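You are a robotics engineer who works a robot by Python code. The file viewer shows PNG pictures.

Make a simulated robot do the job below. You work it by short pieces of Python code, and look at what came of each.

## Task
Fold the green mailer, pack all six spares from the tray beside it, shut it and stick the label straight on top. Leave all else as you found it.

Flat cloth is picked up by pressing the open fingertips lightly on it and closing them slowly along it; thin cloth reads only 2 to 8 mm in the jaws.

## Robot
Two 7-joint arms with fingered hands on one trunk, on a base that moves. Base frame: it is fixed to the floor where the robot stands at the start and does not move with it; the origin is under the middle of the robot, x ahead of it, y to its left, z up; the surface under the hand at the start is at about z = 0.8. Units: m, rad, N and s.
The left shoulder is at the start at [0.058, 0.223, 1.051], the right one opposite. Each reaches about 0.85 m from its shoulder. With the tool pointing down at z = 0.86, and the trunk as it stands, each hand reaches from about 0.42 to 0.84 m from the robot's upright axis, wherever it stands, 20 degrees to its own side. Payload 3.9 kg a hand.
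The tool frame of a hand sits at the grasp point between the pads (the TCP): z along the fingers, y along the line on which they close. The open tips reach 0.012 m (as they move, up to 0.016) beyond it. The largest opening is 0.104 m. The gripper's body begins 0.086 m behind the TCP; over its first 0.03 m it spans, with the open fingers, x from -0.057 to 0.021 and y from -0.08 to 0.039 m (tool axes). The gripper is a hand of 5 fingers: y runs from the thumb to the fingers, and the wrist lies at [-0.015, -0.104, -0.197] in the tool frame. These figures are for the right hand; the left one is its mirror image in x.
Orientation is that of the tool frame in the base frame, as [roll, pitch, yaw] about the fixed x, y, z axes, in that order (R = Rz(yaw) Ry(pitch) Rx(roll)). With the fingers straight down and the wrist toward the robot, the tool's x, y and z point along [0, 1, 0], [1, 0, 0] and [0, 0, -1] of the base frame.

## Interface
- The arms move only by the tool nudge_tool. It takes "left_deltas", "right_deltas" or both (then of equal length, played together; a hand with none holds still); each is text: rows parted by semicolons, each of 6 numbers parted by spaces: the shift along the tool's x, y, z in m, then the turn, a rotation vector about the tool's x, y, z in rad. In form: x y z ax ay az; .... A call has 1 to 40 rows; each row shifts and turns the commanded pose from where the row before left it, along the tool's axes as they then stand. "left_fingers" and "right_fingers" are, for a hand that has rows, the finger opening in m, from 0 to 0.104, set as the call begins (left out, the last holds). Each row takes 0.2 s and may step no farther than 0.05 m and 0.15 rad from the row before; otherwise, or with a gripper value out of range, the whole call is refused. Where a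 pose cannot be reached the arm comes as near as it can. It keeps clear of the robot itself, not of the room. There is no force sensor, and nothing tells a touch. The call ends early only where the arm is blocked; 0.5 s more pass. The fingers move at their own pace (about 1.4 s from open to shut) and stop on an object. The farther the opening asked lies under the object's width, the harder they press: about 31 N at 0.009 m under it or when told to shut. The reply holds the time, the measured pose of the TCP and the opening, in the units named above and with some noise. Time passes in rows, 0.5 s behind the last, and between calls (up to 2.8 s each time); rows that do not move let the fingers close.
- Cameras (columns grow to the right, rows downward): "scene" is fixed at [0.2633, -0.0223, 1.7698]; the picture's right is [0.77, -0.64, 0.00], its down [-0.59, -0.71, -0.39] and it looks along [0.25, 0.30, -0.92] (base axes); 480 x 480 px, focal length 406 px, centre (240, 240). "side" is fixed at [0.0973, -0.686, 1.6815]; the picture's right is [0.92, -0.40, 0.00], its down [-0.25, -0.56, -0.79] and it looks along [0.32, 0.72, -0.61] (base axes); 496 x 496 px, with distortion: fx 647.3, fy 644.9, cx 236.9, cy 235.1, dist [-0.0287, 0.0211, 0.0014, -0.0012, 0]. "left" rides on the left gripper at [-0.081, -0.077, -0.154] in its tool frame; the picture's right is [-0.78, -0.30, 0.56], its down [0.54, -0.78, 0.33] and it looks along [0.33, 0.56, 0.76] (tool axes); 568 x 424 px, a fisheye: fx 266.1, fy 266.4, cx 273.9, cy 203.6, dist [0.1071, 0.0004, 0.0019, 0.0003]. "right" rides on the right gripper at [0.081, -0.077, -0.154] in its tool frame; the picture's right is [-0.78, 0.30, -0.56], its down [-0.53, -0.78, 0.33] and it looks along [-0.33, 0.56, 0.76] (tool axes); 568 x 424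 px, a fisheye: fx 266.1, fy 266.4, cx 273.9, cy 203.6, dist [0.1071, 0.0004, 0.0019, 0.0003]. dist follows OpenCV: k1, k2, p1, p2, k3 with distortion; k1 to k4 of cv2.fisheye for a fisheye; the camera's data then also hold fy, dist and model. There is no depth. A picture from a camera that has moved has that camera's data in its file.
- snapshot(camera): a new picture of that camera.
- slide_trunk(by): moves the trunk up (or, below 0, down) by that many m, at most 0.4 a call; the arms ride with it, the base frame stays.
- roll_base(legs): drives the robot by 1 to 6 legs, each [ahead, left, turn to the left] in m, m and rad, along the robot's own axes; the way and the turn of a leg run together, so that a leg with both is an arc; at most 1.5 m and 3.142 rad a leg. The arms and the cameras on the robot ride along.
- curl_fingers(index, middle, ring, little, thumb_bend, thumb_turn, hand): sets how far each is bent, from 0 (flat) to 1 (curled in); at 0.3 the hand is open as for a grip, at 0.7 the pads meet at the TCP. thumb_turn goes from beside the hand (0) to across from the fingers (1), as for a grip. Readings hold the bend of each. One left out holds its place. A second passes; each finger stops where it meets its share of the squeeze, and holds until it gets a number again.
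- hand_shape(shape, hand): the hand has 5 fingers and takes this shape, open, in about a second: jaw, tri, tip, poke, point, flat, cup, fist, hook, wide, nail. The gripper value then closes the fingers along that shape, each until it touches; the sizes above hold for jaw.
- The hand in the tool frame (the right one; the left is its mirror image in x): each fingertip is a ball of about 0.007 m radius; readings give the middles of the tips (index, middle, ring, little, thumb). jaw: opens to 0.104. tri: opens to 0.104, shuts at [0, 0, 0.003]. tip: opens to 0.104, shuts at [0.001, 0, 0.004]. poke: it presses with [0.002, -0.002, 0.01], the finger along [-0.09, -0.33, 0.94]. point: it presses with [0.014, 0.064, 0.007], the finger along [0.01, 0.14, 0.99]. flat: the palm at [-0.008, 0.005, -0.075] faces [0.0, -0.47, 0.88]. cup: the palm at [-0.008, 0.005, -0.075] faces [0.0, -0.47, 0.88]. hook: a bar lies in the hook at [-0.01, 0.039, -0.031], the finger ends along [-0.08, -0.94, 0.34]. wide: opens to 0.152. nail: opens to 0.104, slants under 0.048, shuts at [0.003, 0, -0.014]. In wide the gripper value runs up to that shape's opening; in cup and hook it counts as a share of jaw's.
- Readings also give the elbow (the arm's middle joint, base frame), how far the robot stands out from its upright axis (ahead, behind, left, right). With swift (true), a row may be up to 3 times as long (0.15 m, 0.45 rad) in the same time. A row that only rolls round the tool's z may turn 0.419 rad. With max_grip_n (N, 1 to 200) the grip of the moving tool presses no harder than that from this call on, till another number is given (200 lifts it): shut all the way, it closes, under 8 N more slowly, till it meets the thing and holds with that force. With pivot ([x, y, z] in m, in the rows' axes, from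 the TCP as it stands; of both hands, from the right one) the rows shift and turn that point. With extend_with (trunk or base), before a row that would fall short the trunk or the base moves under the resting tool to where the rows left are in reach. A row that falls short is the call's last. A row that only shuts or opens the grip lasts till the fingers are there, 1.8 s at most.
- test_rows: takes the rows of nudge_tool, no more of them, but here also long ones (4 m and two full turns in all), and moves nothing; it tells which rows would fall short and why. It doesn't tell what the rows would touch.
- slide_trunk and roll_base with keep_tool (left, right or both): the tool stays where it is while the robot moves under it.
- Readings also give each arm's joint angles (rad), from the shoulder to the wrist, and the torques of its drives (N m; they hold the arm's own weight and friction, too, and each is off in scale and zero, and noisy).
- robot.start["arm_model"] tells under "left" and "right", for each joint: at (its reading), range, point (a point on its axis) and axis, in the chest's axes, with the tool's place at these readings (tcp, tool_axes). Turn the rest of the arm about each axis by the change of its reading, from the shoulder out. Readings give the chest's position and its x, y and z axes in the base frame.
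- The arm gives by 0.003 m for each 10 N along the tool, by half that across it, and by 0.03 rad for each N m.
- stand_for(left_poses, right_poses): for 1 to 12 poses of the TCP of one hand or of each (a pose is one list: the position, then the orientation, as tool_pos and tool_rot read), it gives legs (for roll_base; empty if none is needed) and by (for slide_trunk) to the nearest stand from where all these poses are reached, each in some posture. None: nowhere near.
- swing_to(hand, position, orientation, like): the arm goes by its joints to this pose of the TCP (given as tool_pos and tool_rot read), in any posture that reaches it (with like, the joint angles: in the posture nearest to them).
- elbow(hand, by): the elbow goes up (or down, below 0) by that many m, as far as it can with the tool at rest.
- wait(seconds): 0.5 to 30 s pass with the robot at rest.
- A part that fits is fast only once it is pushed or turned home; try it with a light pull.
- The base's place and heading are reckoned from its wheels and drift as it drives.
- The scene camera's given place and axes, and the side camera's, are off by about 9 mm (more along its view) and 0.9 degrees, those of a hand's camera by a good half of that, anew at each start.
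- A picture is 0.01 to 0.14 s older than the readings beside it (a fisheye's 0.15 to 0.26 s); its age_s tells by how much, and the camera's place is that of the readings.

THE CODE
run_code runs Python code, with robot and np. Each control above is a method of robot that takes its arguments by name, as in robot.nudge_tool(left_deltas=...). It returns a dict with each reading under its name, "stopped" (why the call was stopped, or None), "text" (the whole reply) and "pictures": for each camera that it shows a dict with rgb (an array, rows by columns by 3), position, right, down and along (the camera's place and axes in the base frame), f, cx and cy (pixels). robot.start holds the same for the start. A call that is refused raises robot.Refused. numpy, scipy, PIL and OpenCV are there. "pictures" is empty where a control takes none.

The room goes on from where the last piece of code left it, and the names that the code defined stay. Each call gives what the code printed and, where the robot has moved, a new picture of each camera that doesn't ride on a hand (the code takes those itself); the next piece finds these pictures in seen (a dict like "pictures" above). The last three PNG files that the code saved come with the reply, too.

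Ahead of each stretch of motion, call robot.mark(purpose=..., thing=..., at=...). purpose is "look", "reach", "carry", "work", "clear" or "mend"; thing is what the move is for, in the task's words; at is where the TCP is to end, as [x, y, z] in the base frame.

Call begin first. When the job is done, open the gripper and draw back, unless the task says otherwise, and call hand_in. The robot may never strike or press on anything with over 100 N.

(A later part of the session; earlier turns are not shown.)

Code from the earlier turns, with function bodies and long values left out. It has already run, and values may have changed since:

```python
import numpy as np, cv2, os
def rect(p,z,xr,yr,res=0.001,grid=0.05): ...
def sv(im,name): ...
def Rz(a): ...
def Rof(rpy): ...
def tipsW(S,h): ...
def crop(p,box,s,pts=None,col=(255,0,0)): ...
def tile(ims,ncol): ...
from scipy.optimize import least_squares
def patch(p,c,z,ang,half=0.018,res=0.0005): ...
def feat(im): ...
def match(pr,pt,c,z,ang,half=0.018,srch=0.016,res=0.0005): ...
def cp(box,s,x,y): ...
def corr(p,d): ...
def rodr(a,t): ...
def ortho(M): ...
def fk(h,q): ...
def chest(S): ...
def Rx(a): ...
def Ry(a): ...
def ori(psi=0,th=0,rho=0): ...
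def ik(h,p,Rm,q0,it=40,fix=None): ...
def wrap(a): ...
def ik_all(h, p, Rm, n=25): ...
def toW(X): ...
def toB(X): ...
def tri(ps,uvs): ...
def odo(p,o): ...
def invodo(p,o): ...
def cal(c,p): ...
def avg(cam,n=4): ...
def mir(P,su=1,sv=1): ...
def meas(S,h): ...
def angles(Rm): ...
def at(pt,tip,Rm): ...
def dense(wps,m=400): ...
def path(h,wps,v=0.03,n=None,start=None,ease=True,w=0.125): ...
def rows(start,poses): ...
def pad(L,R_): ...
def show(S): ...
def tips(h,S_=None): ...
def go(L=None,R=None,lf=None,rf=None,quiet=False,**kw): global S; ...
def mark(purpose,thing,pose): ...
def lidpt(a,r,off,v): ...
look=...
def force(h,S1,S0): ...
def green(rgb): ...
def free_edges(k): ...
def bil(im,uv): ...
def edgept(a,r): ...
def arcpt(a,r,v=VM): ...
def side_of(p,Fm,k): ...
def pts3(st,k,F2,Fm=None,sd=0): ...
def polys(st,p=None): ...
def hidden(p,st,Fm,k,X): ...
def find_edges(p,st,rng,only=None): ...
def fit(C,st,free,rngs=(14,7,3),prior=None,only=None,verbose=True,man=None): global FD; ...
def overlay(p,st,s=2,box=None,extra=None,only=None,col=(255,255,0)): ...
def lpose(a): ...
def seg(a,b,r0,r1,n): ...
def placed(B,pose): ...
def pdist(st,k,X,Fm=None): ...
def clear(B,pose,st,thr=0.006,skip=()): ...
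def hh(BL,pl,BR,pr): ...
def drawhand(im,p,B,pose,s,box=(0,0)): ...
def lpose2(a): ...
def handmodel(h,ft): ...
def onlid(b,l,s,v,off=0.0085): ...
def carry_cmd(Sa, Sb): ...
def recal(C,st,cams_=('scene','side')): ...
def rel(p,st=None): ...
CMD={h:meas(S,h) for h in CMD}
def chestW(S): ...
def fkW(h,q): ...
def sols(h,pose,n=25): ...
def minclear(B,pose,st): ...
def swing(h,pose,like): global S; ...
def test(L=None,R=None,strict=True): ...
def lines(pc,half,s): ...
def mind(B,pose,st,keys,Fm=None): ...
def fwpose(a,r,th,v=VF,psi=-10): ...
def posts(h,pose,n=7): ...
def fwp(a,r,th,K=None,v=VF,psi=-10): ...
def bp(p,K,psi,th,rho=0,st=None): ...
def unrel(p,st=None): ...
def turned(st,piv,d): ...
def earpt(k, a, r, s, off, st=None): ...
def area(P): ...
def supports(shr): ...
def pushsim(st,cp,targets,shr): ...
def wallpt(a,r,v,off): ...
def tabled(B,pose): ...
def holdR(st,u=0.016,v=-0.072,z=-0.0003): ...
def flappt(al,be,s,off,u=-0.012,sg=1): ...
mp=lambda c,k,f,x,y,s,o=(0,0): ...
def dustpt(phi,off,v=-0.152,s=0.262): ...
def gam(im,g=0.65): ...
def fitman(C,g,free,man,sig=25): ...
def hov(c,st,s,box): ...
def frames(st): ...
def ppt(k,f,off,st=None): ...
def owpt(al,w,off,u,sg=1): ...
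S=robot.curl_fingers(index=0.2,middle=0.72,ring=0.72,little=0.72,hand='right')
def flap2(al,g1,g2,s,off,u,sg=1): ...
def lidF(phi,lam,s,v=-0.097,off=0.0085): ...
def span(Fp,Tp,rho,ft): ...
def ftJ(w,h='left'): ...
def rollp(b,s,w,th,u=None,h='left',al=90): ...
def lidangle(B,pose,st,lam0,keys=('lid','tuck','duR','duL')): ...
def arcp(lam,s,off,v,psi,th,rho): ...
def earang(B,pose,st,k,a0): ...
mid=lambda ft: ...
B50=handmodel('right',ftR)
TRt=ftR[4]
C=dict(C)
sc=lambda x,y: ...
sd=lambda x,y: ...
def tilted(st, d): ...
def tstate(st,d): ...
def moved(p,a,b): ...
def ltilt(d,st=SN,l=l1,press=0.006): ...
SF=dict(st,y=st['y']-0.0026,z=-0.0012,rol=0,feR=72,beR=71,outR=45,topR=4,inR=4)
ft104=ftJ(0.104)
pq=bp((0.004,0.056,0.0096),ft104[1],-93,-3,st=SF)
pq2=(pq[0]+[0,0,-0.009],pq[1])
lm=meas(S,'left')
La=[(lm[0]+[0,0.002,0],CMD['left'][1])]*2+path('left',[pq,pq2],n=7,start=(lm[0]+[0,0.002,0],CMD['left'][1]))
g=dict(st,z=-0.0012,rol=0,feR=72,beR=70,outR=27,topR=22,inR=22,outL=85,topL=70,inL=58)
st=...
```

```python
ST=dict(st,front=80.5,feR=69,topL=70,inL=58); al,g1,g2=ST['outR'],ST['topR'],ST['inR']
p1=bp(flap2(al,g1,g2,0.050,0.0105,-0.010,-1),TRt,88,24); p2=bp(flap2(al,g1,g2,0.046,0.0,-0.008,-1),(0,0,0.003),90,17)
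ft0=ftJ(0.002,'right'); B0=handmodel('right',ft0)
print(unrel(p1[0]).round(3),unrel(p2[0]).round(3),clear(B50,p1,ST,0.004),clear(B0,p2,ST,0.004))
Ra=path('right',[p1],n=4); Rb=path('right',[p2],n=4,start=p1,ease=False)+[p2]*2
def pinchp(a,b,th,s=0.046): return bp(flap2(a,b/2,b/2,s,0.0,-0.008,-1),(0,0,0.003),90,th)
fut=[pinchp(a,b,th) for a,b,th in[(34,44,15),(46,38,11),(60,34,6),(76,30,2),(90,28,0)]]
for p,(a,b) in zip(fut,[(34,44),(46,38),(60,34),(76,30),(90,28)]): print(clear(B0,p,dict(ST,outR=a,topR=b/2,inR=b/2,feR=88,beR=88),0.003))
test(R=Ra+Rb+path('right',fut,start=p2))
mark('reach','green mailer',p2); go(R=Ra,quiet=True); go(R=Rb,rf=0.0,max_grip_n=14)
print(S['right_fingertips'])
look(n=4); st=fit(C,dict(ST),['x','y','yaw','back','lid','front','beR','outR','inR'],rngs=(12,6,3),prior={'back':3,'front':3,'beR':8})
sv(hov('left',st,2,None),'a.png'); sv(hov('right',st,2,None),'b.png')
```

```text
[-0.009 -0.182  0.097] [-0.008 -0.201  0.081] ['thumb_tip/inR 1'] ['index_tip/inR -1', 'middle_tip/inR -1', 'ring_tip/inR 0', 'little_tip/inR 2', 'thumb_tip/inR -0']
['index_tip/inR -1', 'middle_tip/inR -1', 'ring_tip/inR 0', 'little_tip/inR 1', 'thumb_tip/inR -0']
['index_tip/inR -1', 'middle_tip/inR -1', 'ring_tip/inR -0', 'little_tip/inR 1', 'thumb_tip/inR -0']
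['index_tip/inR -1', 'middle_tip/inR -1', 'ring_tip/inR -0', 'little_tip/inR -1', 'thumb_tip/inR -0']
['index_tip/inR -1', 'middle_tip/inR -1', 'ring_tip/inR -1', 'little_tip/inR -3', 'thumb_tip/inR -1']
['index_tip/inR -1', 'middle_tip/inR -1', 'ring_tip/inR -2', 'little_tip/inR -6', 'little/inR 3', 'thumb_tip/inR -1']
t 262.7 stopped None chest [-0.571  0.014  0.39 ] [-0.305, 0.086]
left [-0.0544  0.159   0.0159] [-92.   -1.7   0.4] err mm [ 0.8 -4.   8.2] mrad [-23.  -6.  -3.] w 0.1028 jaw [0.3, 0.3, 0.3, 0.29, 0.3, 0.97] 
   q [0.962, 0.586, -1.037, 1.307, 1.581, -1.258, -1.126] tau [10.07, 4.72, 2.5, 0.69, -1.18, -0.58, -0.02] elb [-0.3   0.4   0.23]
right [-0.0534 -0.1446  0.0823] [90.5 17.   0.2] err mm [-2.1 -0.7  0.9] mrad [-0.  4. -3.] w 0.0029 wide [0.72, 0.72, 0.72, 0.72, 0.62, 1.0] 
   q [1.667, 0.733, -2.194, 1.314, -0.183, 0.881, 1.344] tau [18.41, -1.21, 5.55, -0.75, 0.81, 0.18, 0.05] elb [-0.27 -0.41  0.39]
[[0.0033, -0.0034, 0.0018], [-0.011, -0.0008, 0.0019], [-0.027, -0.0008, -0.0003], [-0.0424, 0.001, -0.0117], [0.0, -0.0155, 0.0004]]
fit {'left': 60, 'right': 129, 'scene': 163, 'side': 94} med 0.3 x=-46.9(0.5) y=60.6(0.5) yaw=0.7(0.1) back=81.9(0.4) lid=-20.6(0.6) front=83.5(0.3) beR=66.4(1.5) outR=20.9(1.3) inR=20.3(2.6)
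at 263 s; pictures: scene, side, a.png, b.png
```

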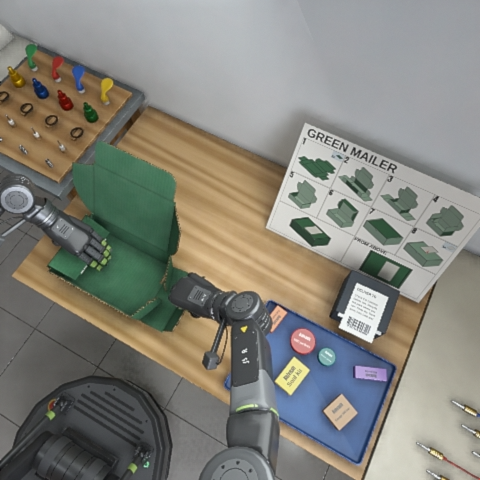

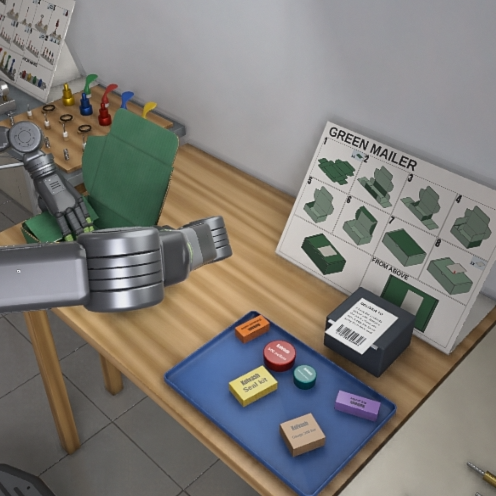

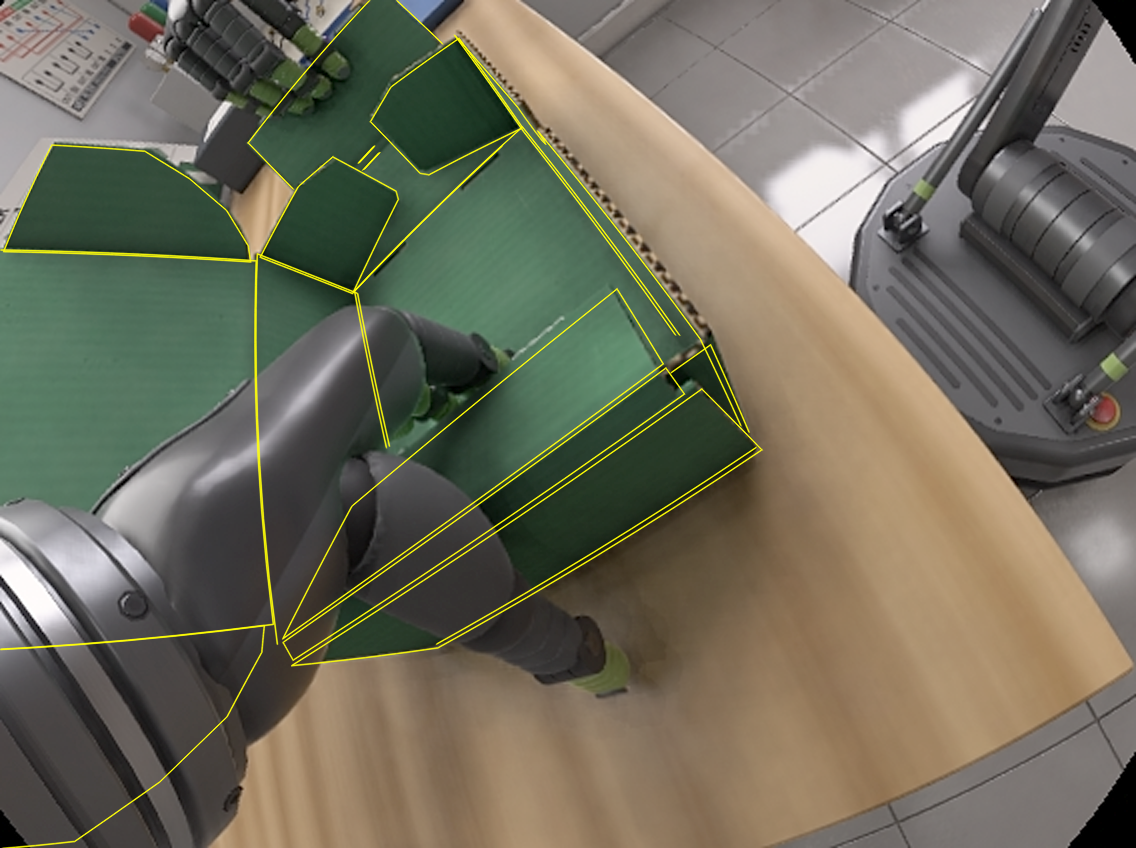

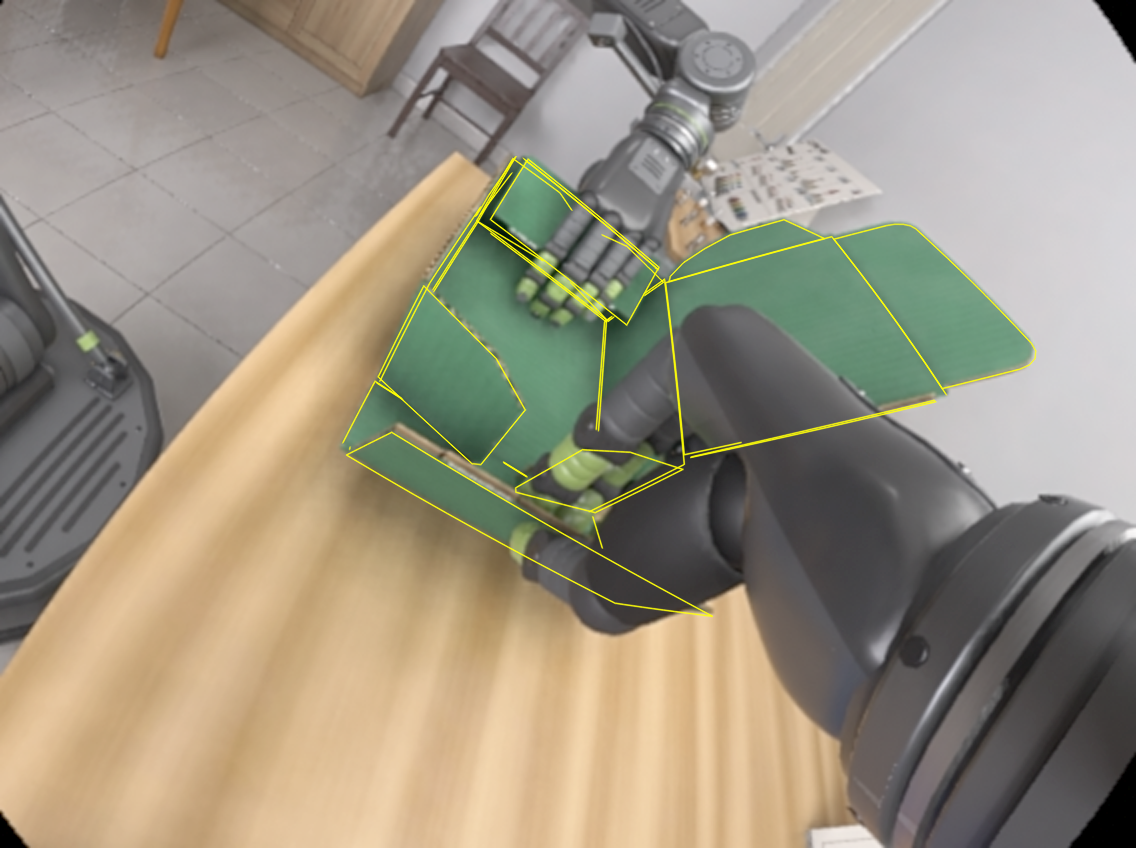

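```python
ST=dict(st); KP=np.array([0,-0.009,0.001]); pm=meas(S,'right'); q=unrel(pm[0]+pm[1]@KP)
r=least_squares(lambda x:(flap2(ST['outR'],x[0]/2,x[0]/2,x[1],0,q[0],-1)-q)[1:],[42,0.05],x_scale=[1,0.001]).x; print(q.round(4),r); SPn=r[1]
def pinchp(a,b,th): return bp(flap2(a,b/2,b/2,SPn,0.0,q[0],-1),KP,90,th)
Ra=path('right',[pinchp(30,44,16),pinchp(42,42,13)],v=0.012)
Sb=S; test(R=Ra); mark('work','green mailer',Ra[-1]); go(R=Ra); print(force('right',S,Sb),force('left',S,Sb))
look(n=4); st=fit(C,dict(ST,outR=40,topR=21,inR=21,feR=76,beR=76),['x','y','yaw','z','rol','back','lid','front','feR','beR','outR','inR'],rngs=(16,10,6,3),prior={'back':4,'front':4,'beR':10,'feR':10,'z':0.004,'rol':3})
sv(hov('left',st,2,None),'a.png'); sv(hov('right',st,2,None),'b.png')
```

```text
[-0.009  -0.2134  0.0787] [43.60449844  0.05390086]
t 264.5 stopped None chest [-0.571  0.015  0.391] [-0.305, 0.086]
left [-0.0545  0.1598  0.0159] [-92.   -1.7   0.4] err mm [ 0.8 -3.2  8.2] mrad [-23.  -6.  -3.] w 0.1025 jaw [0.3, 0.31, 0.3, 0.29, 0.3, 0.97] 
   q [0.962, 0.585, -1.037, 1.304, 1.581, -1.258, -1.129] tau [9.98, 4.0, 2.5, 0.36, -1.03, -0.43, -0.1] elb [-0.3   0.41  0.23]
right [-0.0541 -0.1118  0.1122] [90.5 12.9  0.1] err mm [-0.3 -0.5  1.8] mrad [-1.  1. -3.] w 0.0001 wide [0.72, 0.72, 0.72, 0.72, 0.62, 1.0] 
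   q [1.765, 0.686, -2.206, 1.414, -0.286, 0.796, 1.529] tau [19.18, -1.32, 6.22, -1.33, 0.9, 0.25, 0.01] elb [-0.27 -0.4   0.42]
[ 0.2 -0.9  2. ] [ 0.5 -1.  -0.7]
fit {'left': 62, 'right': 128, 'scene': 134, 'side': 85} med 0.24 x=-46.5(0.5) y=63.1(0.6) yaw=0.5(0.1) z=-1.5(0.5) rol=-0.2(0.1) back=81.2(0.5) lid=-21.3(0.6) front=81.6(0.3) feR=73.9(2.6) beR=77.7(5.9) outR=41.9(0.9) inR=15.3(2.0)
at 265 s; pictures: scene, side, a.png, b.png
```

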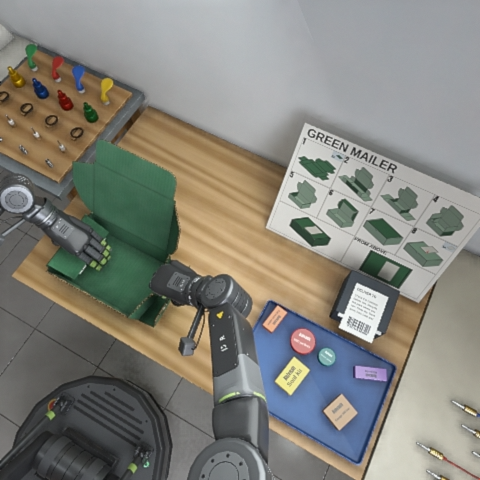

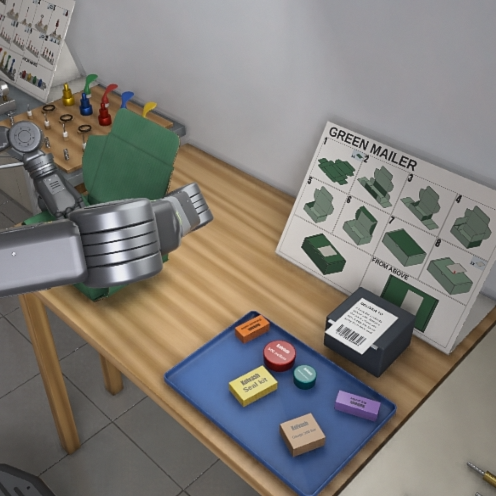

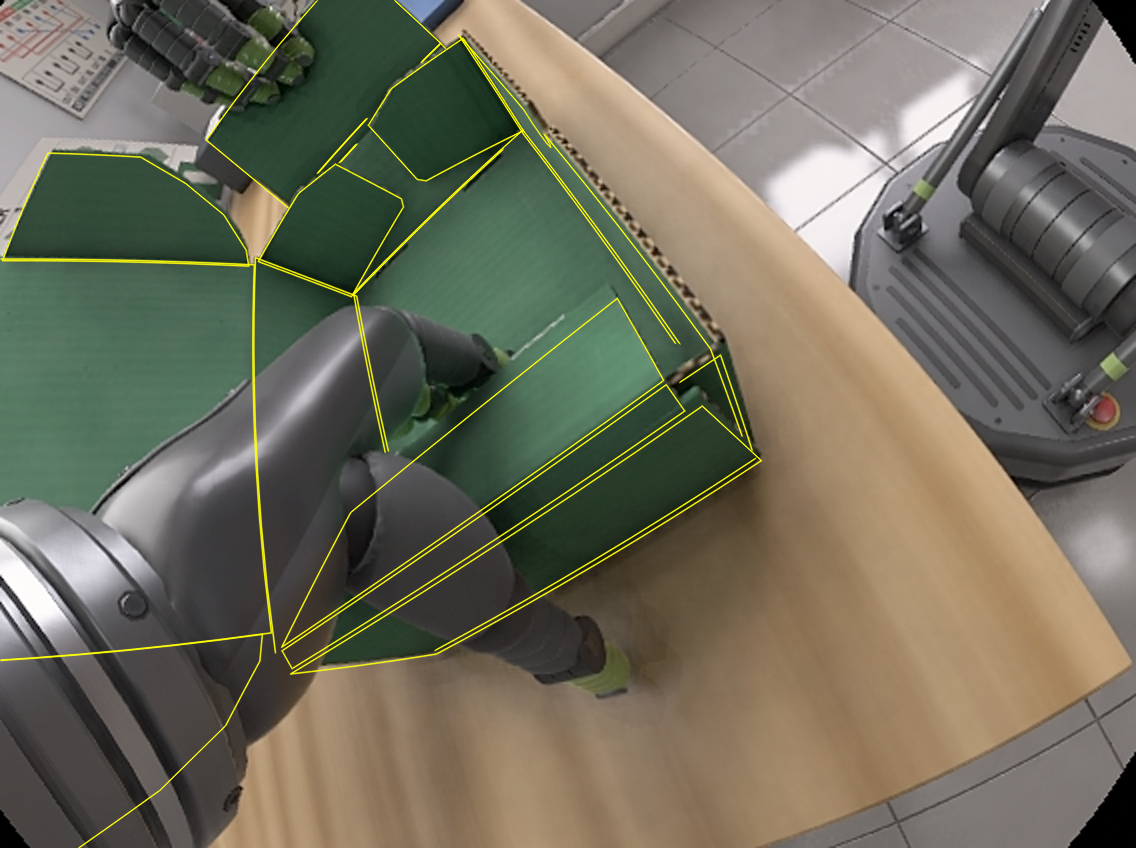

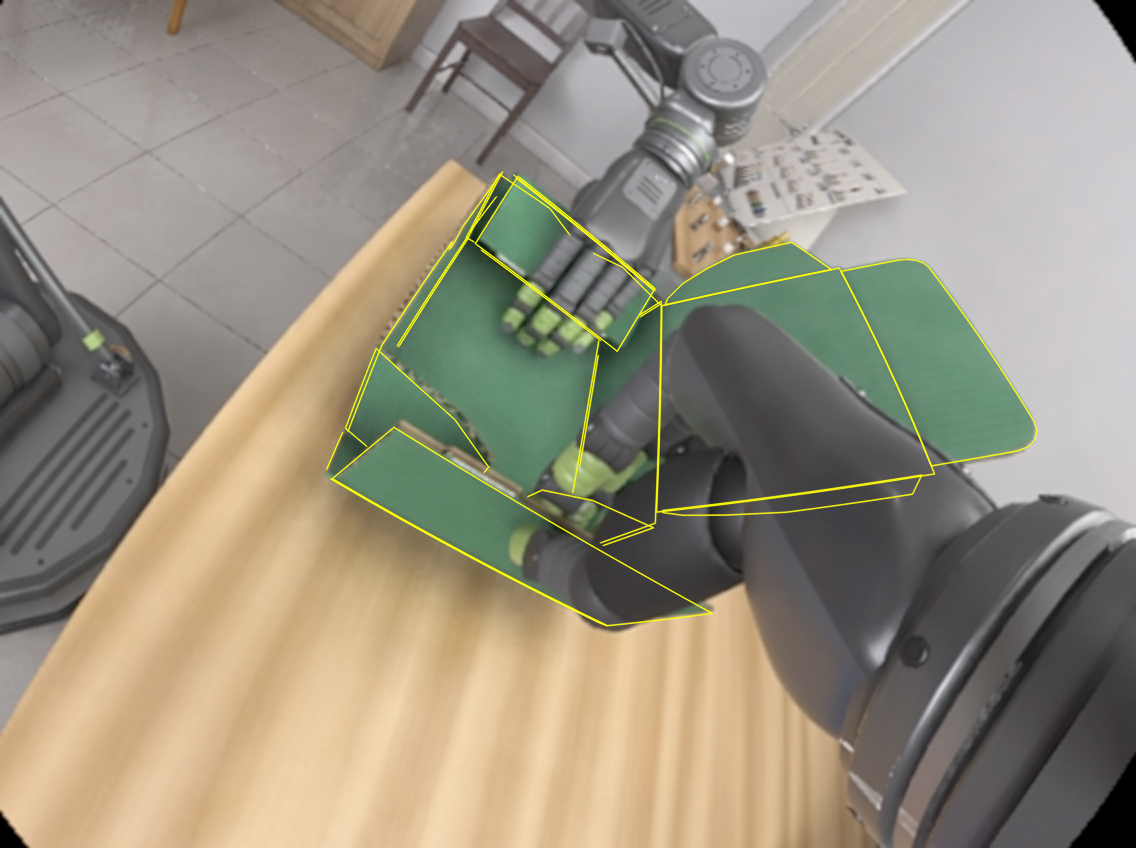

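```python
ST=dict(st,z=-0.0012,rol=0); pm=meas(S,'right'); q=unrel(pm[0]+pm[1]@KP)
r=least_squares(lambda x:(flap2(ST['outR'],x[0]/2,x[0]/2,x[1],0,q[0],-1)-q)[1:],[40,0.05],x_scale=[1,0.001]).x; print(q.round(4),r); SPn=r[1]
seq=[(56,37,8),(70,36,3),(82,36,-1),(91,38,-4)]
Ra=path('right',[pinchp(*x) for x in seq],v=0.02); B0=handmodel('right',S['right_fingertips'])
print([clear(B0,pinchp(*x),dict(ST,outR=x[0],topR=x[1]/2,inR=x[1]/2,feR=88,beR=88),0.01,skip=('inR',)) for x in seq])
Sb=S; test(R=Ra); mark('work','green mailer',Ra[-1]); go(R=Ra); print(force('right',S,Sb),force('left',S,Sb))
look(n=4); st=fit(C,dict(ST,outR=89,topR=19,inR=19,feR=89,beR=89),['x','y','yaw','back','lid','front','outR','inR','duR'],rngs=(16,10,6,3),prior={'back':4,'front':4})
sv(hov('left',st,2,None),'a.png'); sv(hov('right',st,2,None),'b.png'); sv(tile([hov('side',st,3,(0,90,280,380)),hov('scene',st,3,(10,110,290,400))],2),'c.png')
```

```text
[-0.009  -0.1833  0.1092] [39.5129109   0.05622699]
[[], [], [], []]
t 266.7 stopped None chest [-0.572  0.016  0.392] [-0.305, 0.086]
left [-0.0548  0.1613  0.0163] [-92.   -1.7   0.4] err mm [ 0.4 -1.7  8.6] mrad [-23.  -6.  -3.] w 0.1036 jaw [0.28, 0.3, 0.3, 0.29, 0.3, 0.97] 
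   q [0.96, 0.585, -1.038, 1.297, 1.581, -1.257, -1.136] tau [9.76, 3.54, 2.41, 1.27, -0.79, -0.15, -0.01] elb [-0.3   0.41  0.23]
right [-0.0569 -0.0075  0.1231] [90.8 -4.7  0.5] err mm [-1.9  0.   1.2] mrad [-12.   9.   4.] w 0.0014 wide [0.72, 0.73, 0.72, 0.71, 0.59, 1.0] 
   q [1.895, 0.304, -2.274, 1.4, -0.55, 0.693, 2.054] tau [18.77, -2.35, 6.0, -1.6, 0.88, -0.84, 0.13] elb [-0.22 -0.29  0.47]
[ 3.4  4.3 -4.2] [ 0.2 -1.9 -0.1]
fit {'left': 32, 'right': 110, 'scene': 120, 'side': 91} med 0.26 x=-47.7(0.6) y=62.9(0.5) yaw=0.8(0.1) back=79.7(0.6) lid=-19.8(0.7) front=82.8(0.4) outR=92.2(0.6) inR=13.9(1.4) duR=46.4(0.4)
at 267 s; pictures: scene, side, a.png, b.png, c.png
```

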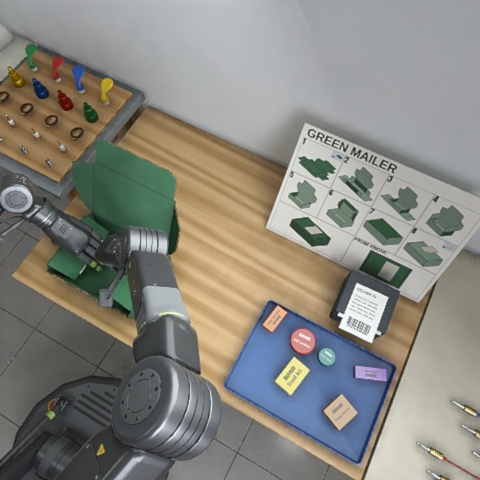

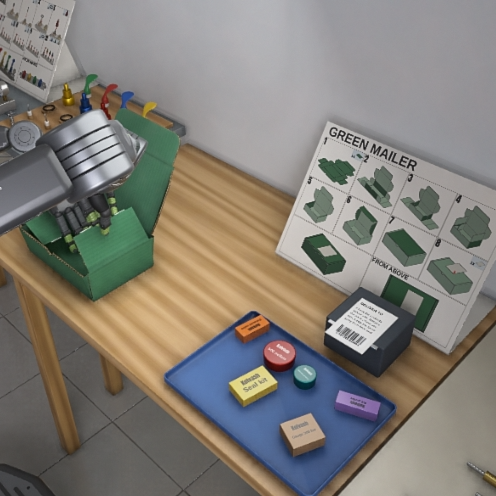

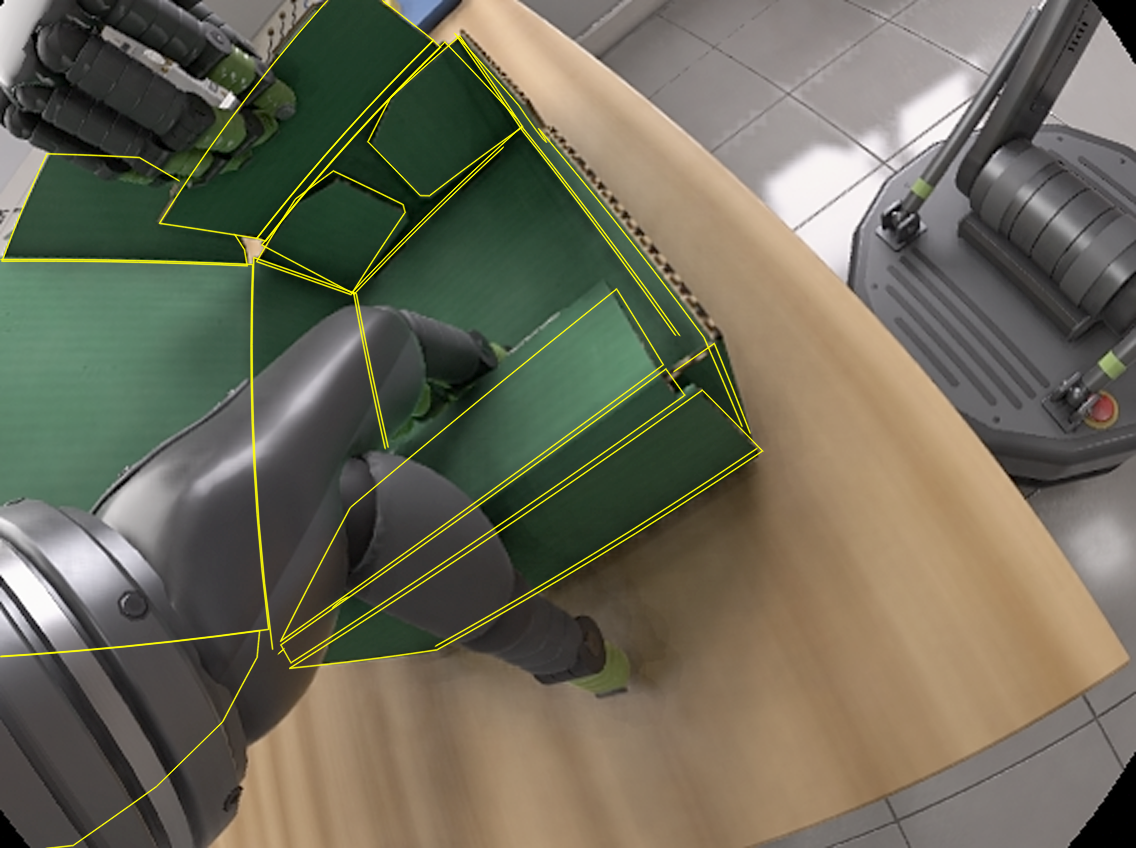

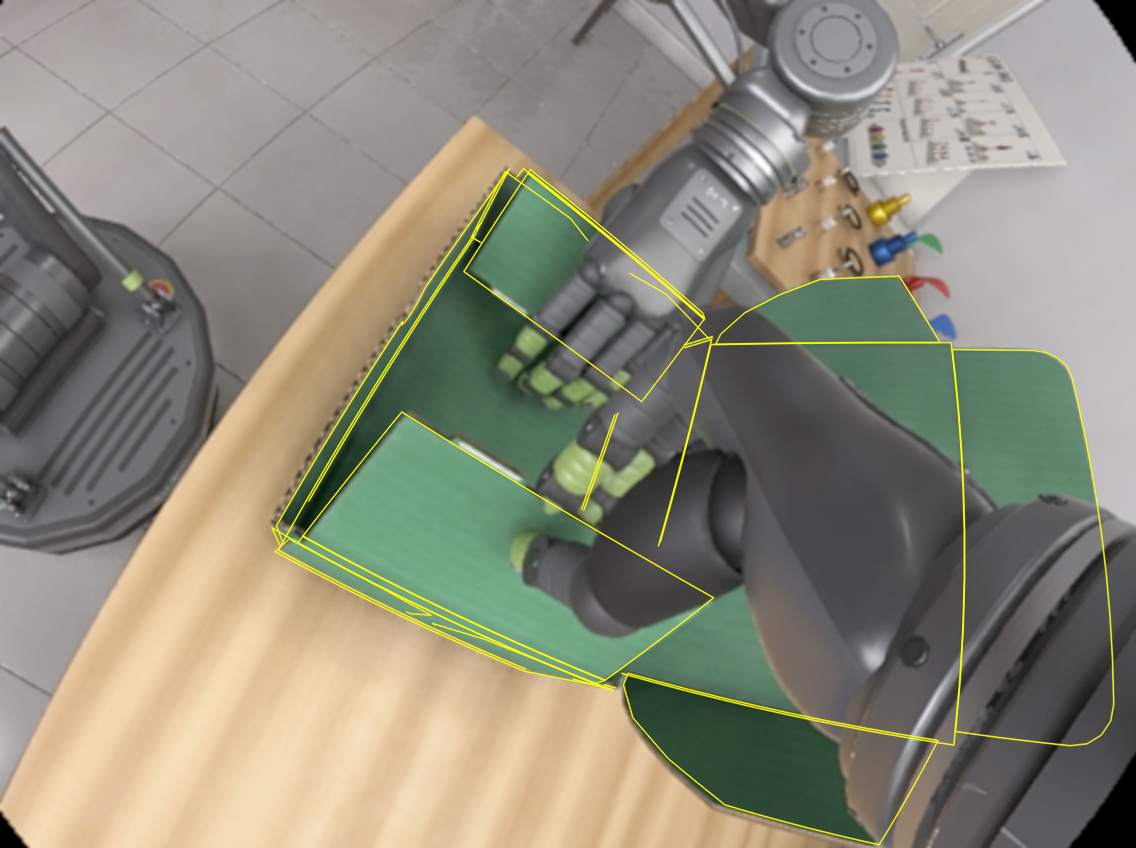

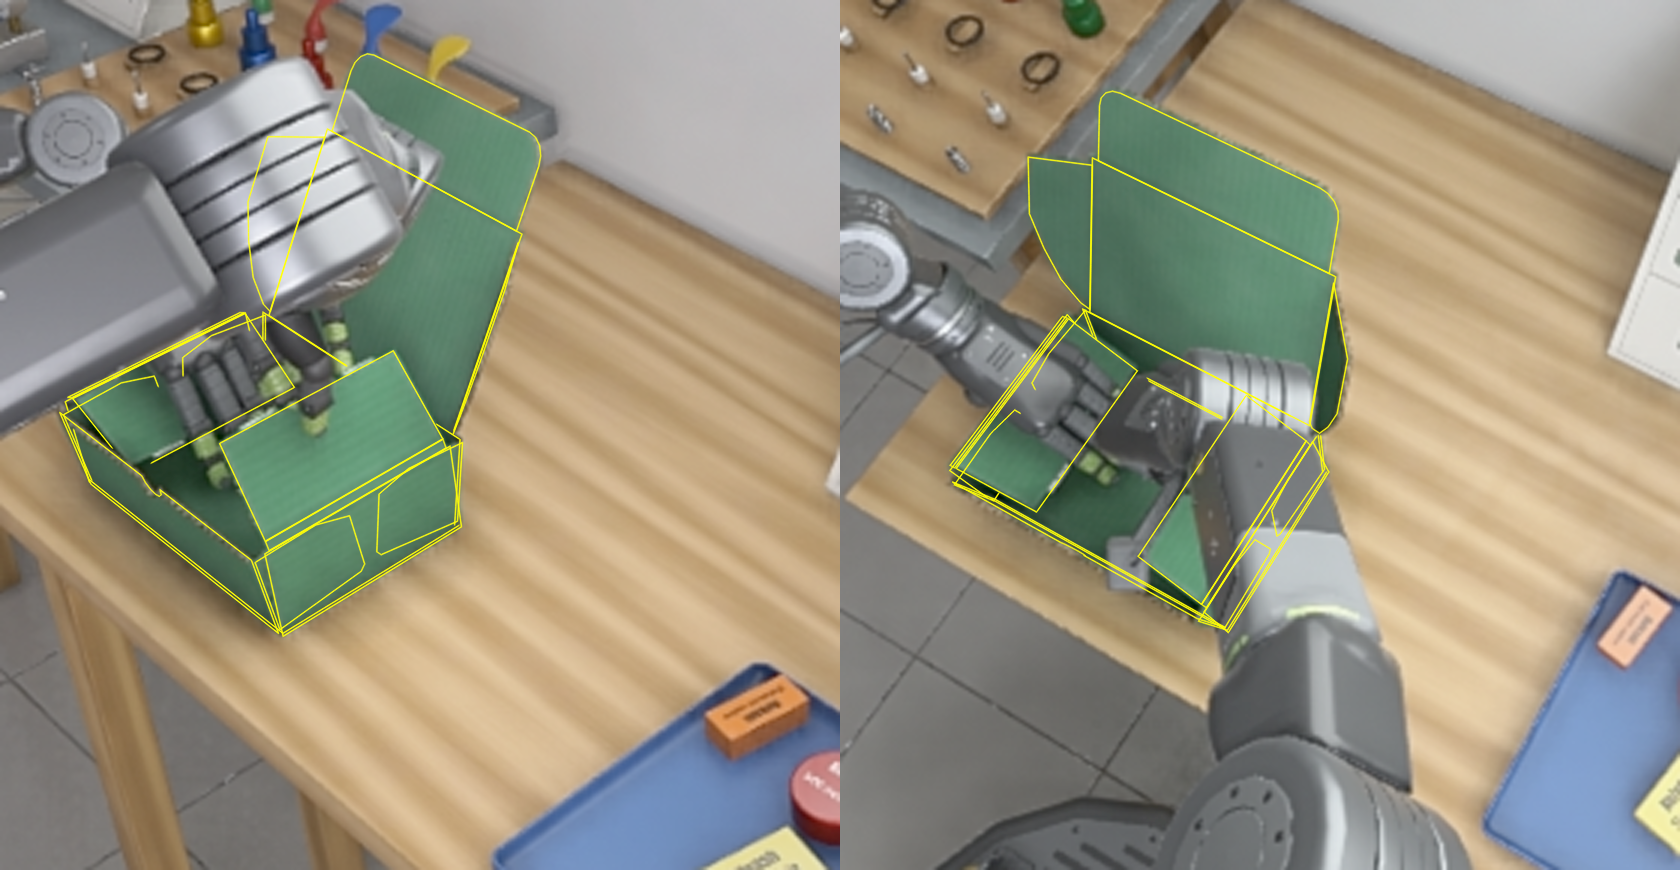

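```python
ST=dict(st,front=81)
Ra=path('right',[pinchp(72,34,4),pinchp(53,30,14)],v=0.03)
SR=dict(ST,outR=46,topR=11,inR=11,feR=80,beR=80)
ft50=ftJ(0.05,'right'); B50=handmodel('right',ft50); UF=0.0
def fing(a,b,th,s=0.047,off=0.0085,u=None): return bp(flappt(a,b,s,off,UF if u is None else u,-1),ft50[1],90,th)
wB=[bp(flappt(46,22,0.054,0.011,-0.010,-1),ft50[4],90,24),bp(flappt(46,22,0.056,0.016,-0.010,-1),ft50[4],90,40),bp((0.0,-0.195,0.148),ft50[1],90,46),bp((0.0,-0.216,0.122),ft50[1],90,47),fing(46,22,47,off=0.013)]
Rb=path('right',wB,v=0.022,start=Ra[-1],w=0.11)
print(len(Ra),len(Rb),[clear(B50,p,SR,0.003) for p in Rb])
seq=[(52,26,46),(64,32,43),(76,39,40),(87,47,37),(90,60,33),(90,74,30)]
Rc=path('right',[fing(*x) for x in seq],v=0.02,start=Rb[-1])
print([clear(B50,fing(*x),dict(ST,outR=x[0],topR=x[1]/2,inR=x[1]/2),0.003) for x in seq])
test(R=Ra+Rb+Rc)
mark('reach','green mailer',Rb[-1]); go(R=Ra,quiet=True); go(R=Rb,rf=0.05,max_grip_n=200)
look(n=4); st=fit(C,dict(SR),['x','y','yaw','back','lid','front','outR','inR','feR','beR'],rngs=(16,10,6,3),prior={'back':4,'front':4,'feR':8,'beR':8})
print(unrel(tips('right'),st).round(3))
sv(hov('left',st,2,None),'a.png'); sv(hov('right',st,2,None),'b.png')
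```

```text
6 11 [['thumb_tip/inR -6', 'thumb/inR -2'], ['thumb_tip/inR -1'], [], [], [], [], [], [], [], ['index/inR -0', 'middle/inR -3', 'ring/inR -0'], ['index/inR -3', 'middle/inR -5', 'ring/inR -3']]
[['index_tip/inR -0', 'index/inR -6', 'middle_tip/inR -0', 'middle/inR -8', 'ring_tip/inR 1', 'ring/inR -5'], ['index_tip/inR 0', 'index/inR -2', 'middle_tip/inR -0', 'middle/inR -4', 'ring_tip/inR 2', 'ring/inR -0'], ['index_tip/inR 0', 'index/inR 2', 'middle_tip/inR -0', 'middle/inR -0', 'ring_tip/inR 3'], ['index_tip/inR 0', 'middle_tip/inR -0'], ['index_tip/inR 0', 'middle_tip/inR -0'], ['index_tip/inR 0', 'middle_tip/inR -0', 'thumb_tip/outR 1', 'thumb_tip/topR 3']]
t 271.1 stopped None chest [-0.573  0.014  0.391] [-0.305, 0.086]
left [-0.0552  0.1617  0.0161] [-92.   -1.9   0.3] err mm [-0.  -1.3  8.4] mrad [-20.  -4.  -2.] w 0.1038 jaw [0.28, 0.3, 0.3, 0.29, 0.3, 0.97] 
   q [0.96, 0.585, -1.038, 1.297, 1.58, -1.258, -1.134] tau [10.14, 2.57, 2.76, 1.71, -0.59, 0.02, -0.05] elb [-0.3   0.41  0.23]
right [-0.0576 -0.1641  0.0764] [90.6 47.2  0. ] err mm [-1.9 -0.6  1.3] mrad [ 3.  0. -3.] w 0.0508 wide [0.5, 0.51, 0.51, 0.51, 0.5, 1.0] 
   q [1.164, 0.759, -1.679, 0.942, -0.012, 1.342, 1.068] tau [15.97, 2.83, 4.09, 0.77, 0.4, 0.13, -0.01] elb [-0.3  -0.41  0.28]
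fit {'left': 54, 'right': 56, 'scene': 156, 'side': 116} med 0.38 x=-51.2(0.5) y=63.1(0.6) yaw=0.4(0.1) back=77.9(0.5) lid=-18.0(0.7) front=84.4(0.4) outR=36.9(0.8) inR=11.9(2.4) feR=80.1(7.7) beR=80.6(4.8)
[[-0.014 -0.202  0.098]
 [ 0.003 -0.202  0.097]
 [ 0.019 -0.205  0.101]
 [ 0.035 -0.213  0.11 ]
 [-0.008 -0.248  0.049]]
at 271 s; pictures: scene, side, a.png, b.png
```

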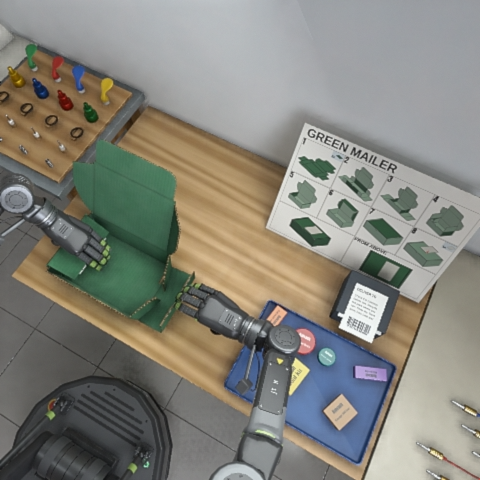

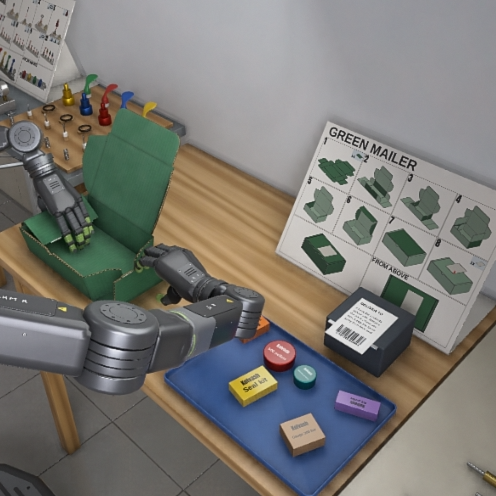

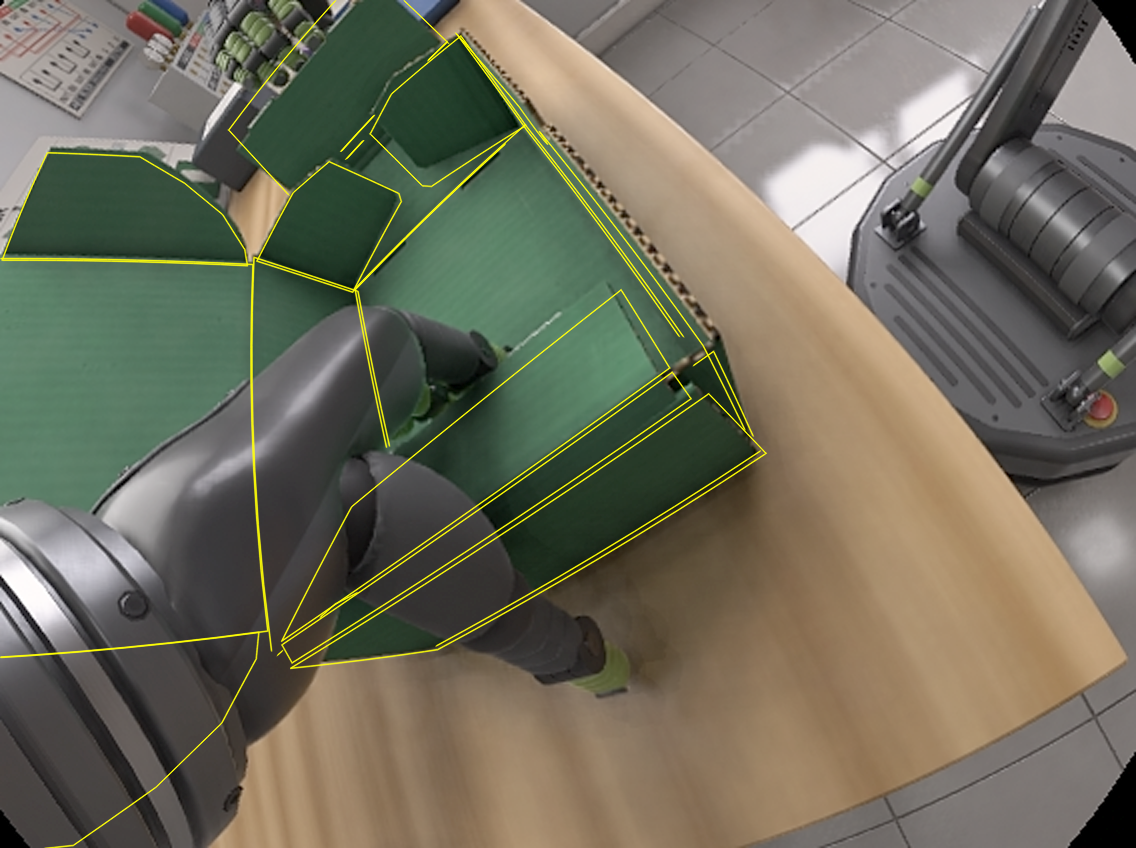

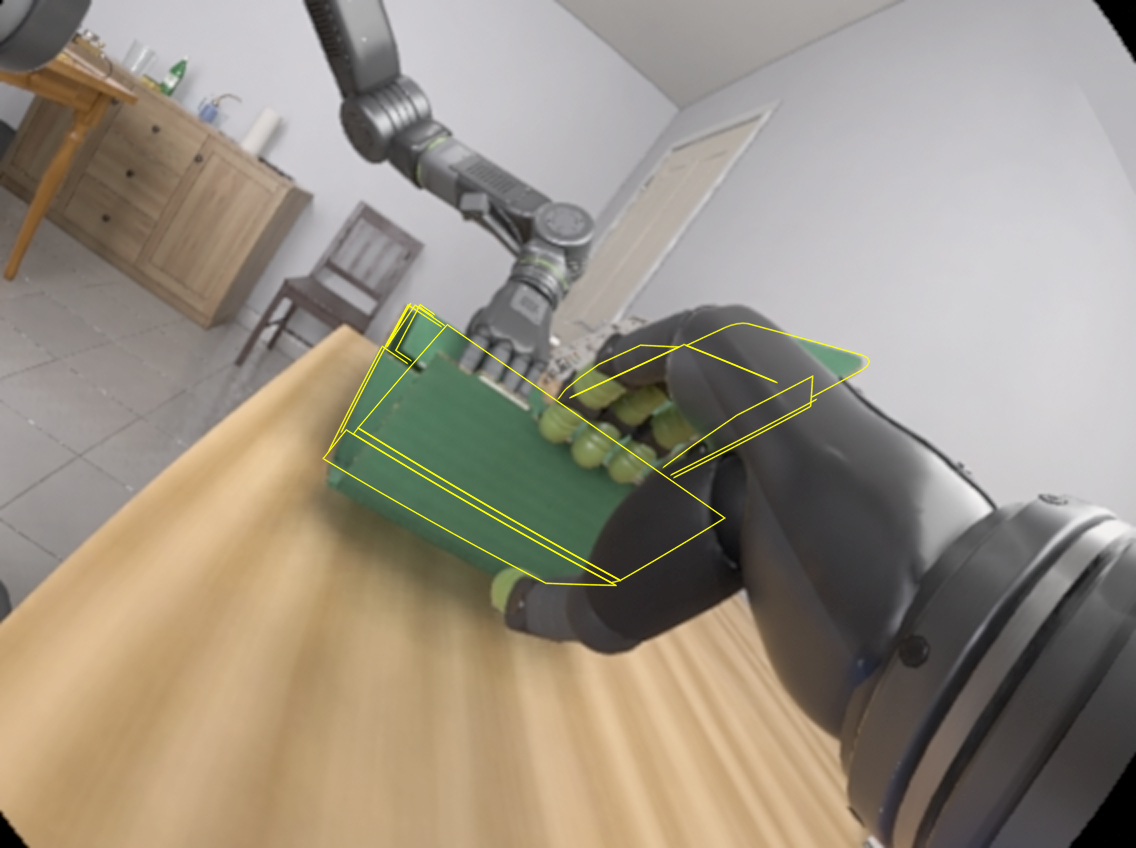

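```python
man=[mp('right','inR',(-0.0705,-0.266),438,351,2),mp('right','inR',(-0.074,-0.1967),343,478,2),mp('left','inR',(0.0705,-0.266),247,152,2)]
g=dict(st,x=-0.0485,back=80,front=81,lid=-20,feR=70,beR=70,outR=28,topR=25,inR=25)
g=fitman(C,g,['outR','inR'],man)
st=fit(C,g,['x','y','yaw','back','lid','front','outR','inR','feR','beR'],rngs=(7,4,3),prior={'back':2,'front':2,'feR':6,'beR':6,'x':0.003},man=man)
print(flap2(st['outR'],st['topR'],st['inR'],0.0693,0,0,-1).round(4),unrel(tips('right'),st).round(3))
sv(tile([gam(crop(C['left'],(90,0,290,160),5),0.5),hov('left',st,5,(90,0,290,160))],2),'a.png'); sv(tile([gam(crop(C['right'],(150,140,350,320),5),0.6),hov('right',st,5,(150,140,350,320))],2),'b.png')
sv(tile([hov('side',st,5,(10,180,200,330)),hov('scene',st,5,(40,210,230,360))],2),'c.png')
```

```text
[2.1 4.1 3.2] {'outR': 18.297, 'inR': 37.215}
fit {'left': 59, 'right': 64, 'scene': 148, 'side': 108} med 0.32 x=-48.6(0.5) y=63.3(0.6) yaw=0.5(0.1) back=79.4(0.5) lid=-19.5(0.6) front=82.4(0.3) outR=18.1(0.4) inR=38.2(1.6) feR=64.1(2.1) beR=67.0(1.9)
[ 0.     -0.2017  0.0954] [[-0.017 -0.203  0.098]
 [ 0.    -0.202  0.097]
 [ 0.016 -0.205  0.101]
 [ 0.032 -0.213  0.11 ]
 [-0.011 -0.248  0.049]]
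at 271 s; pictures: a.png, b.png, c.png
```

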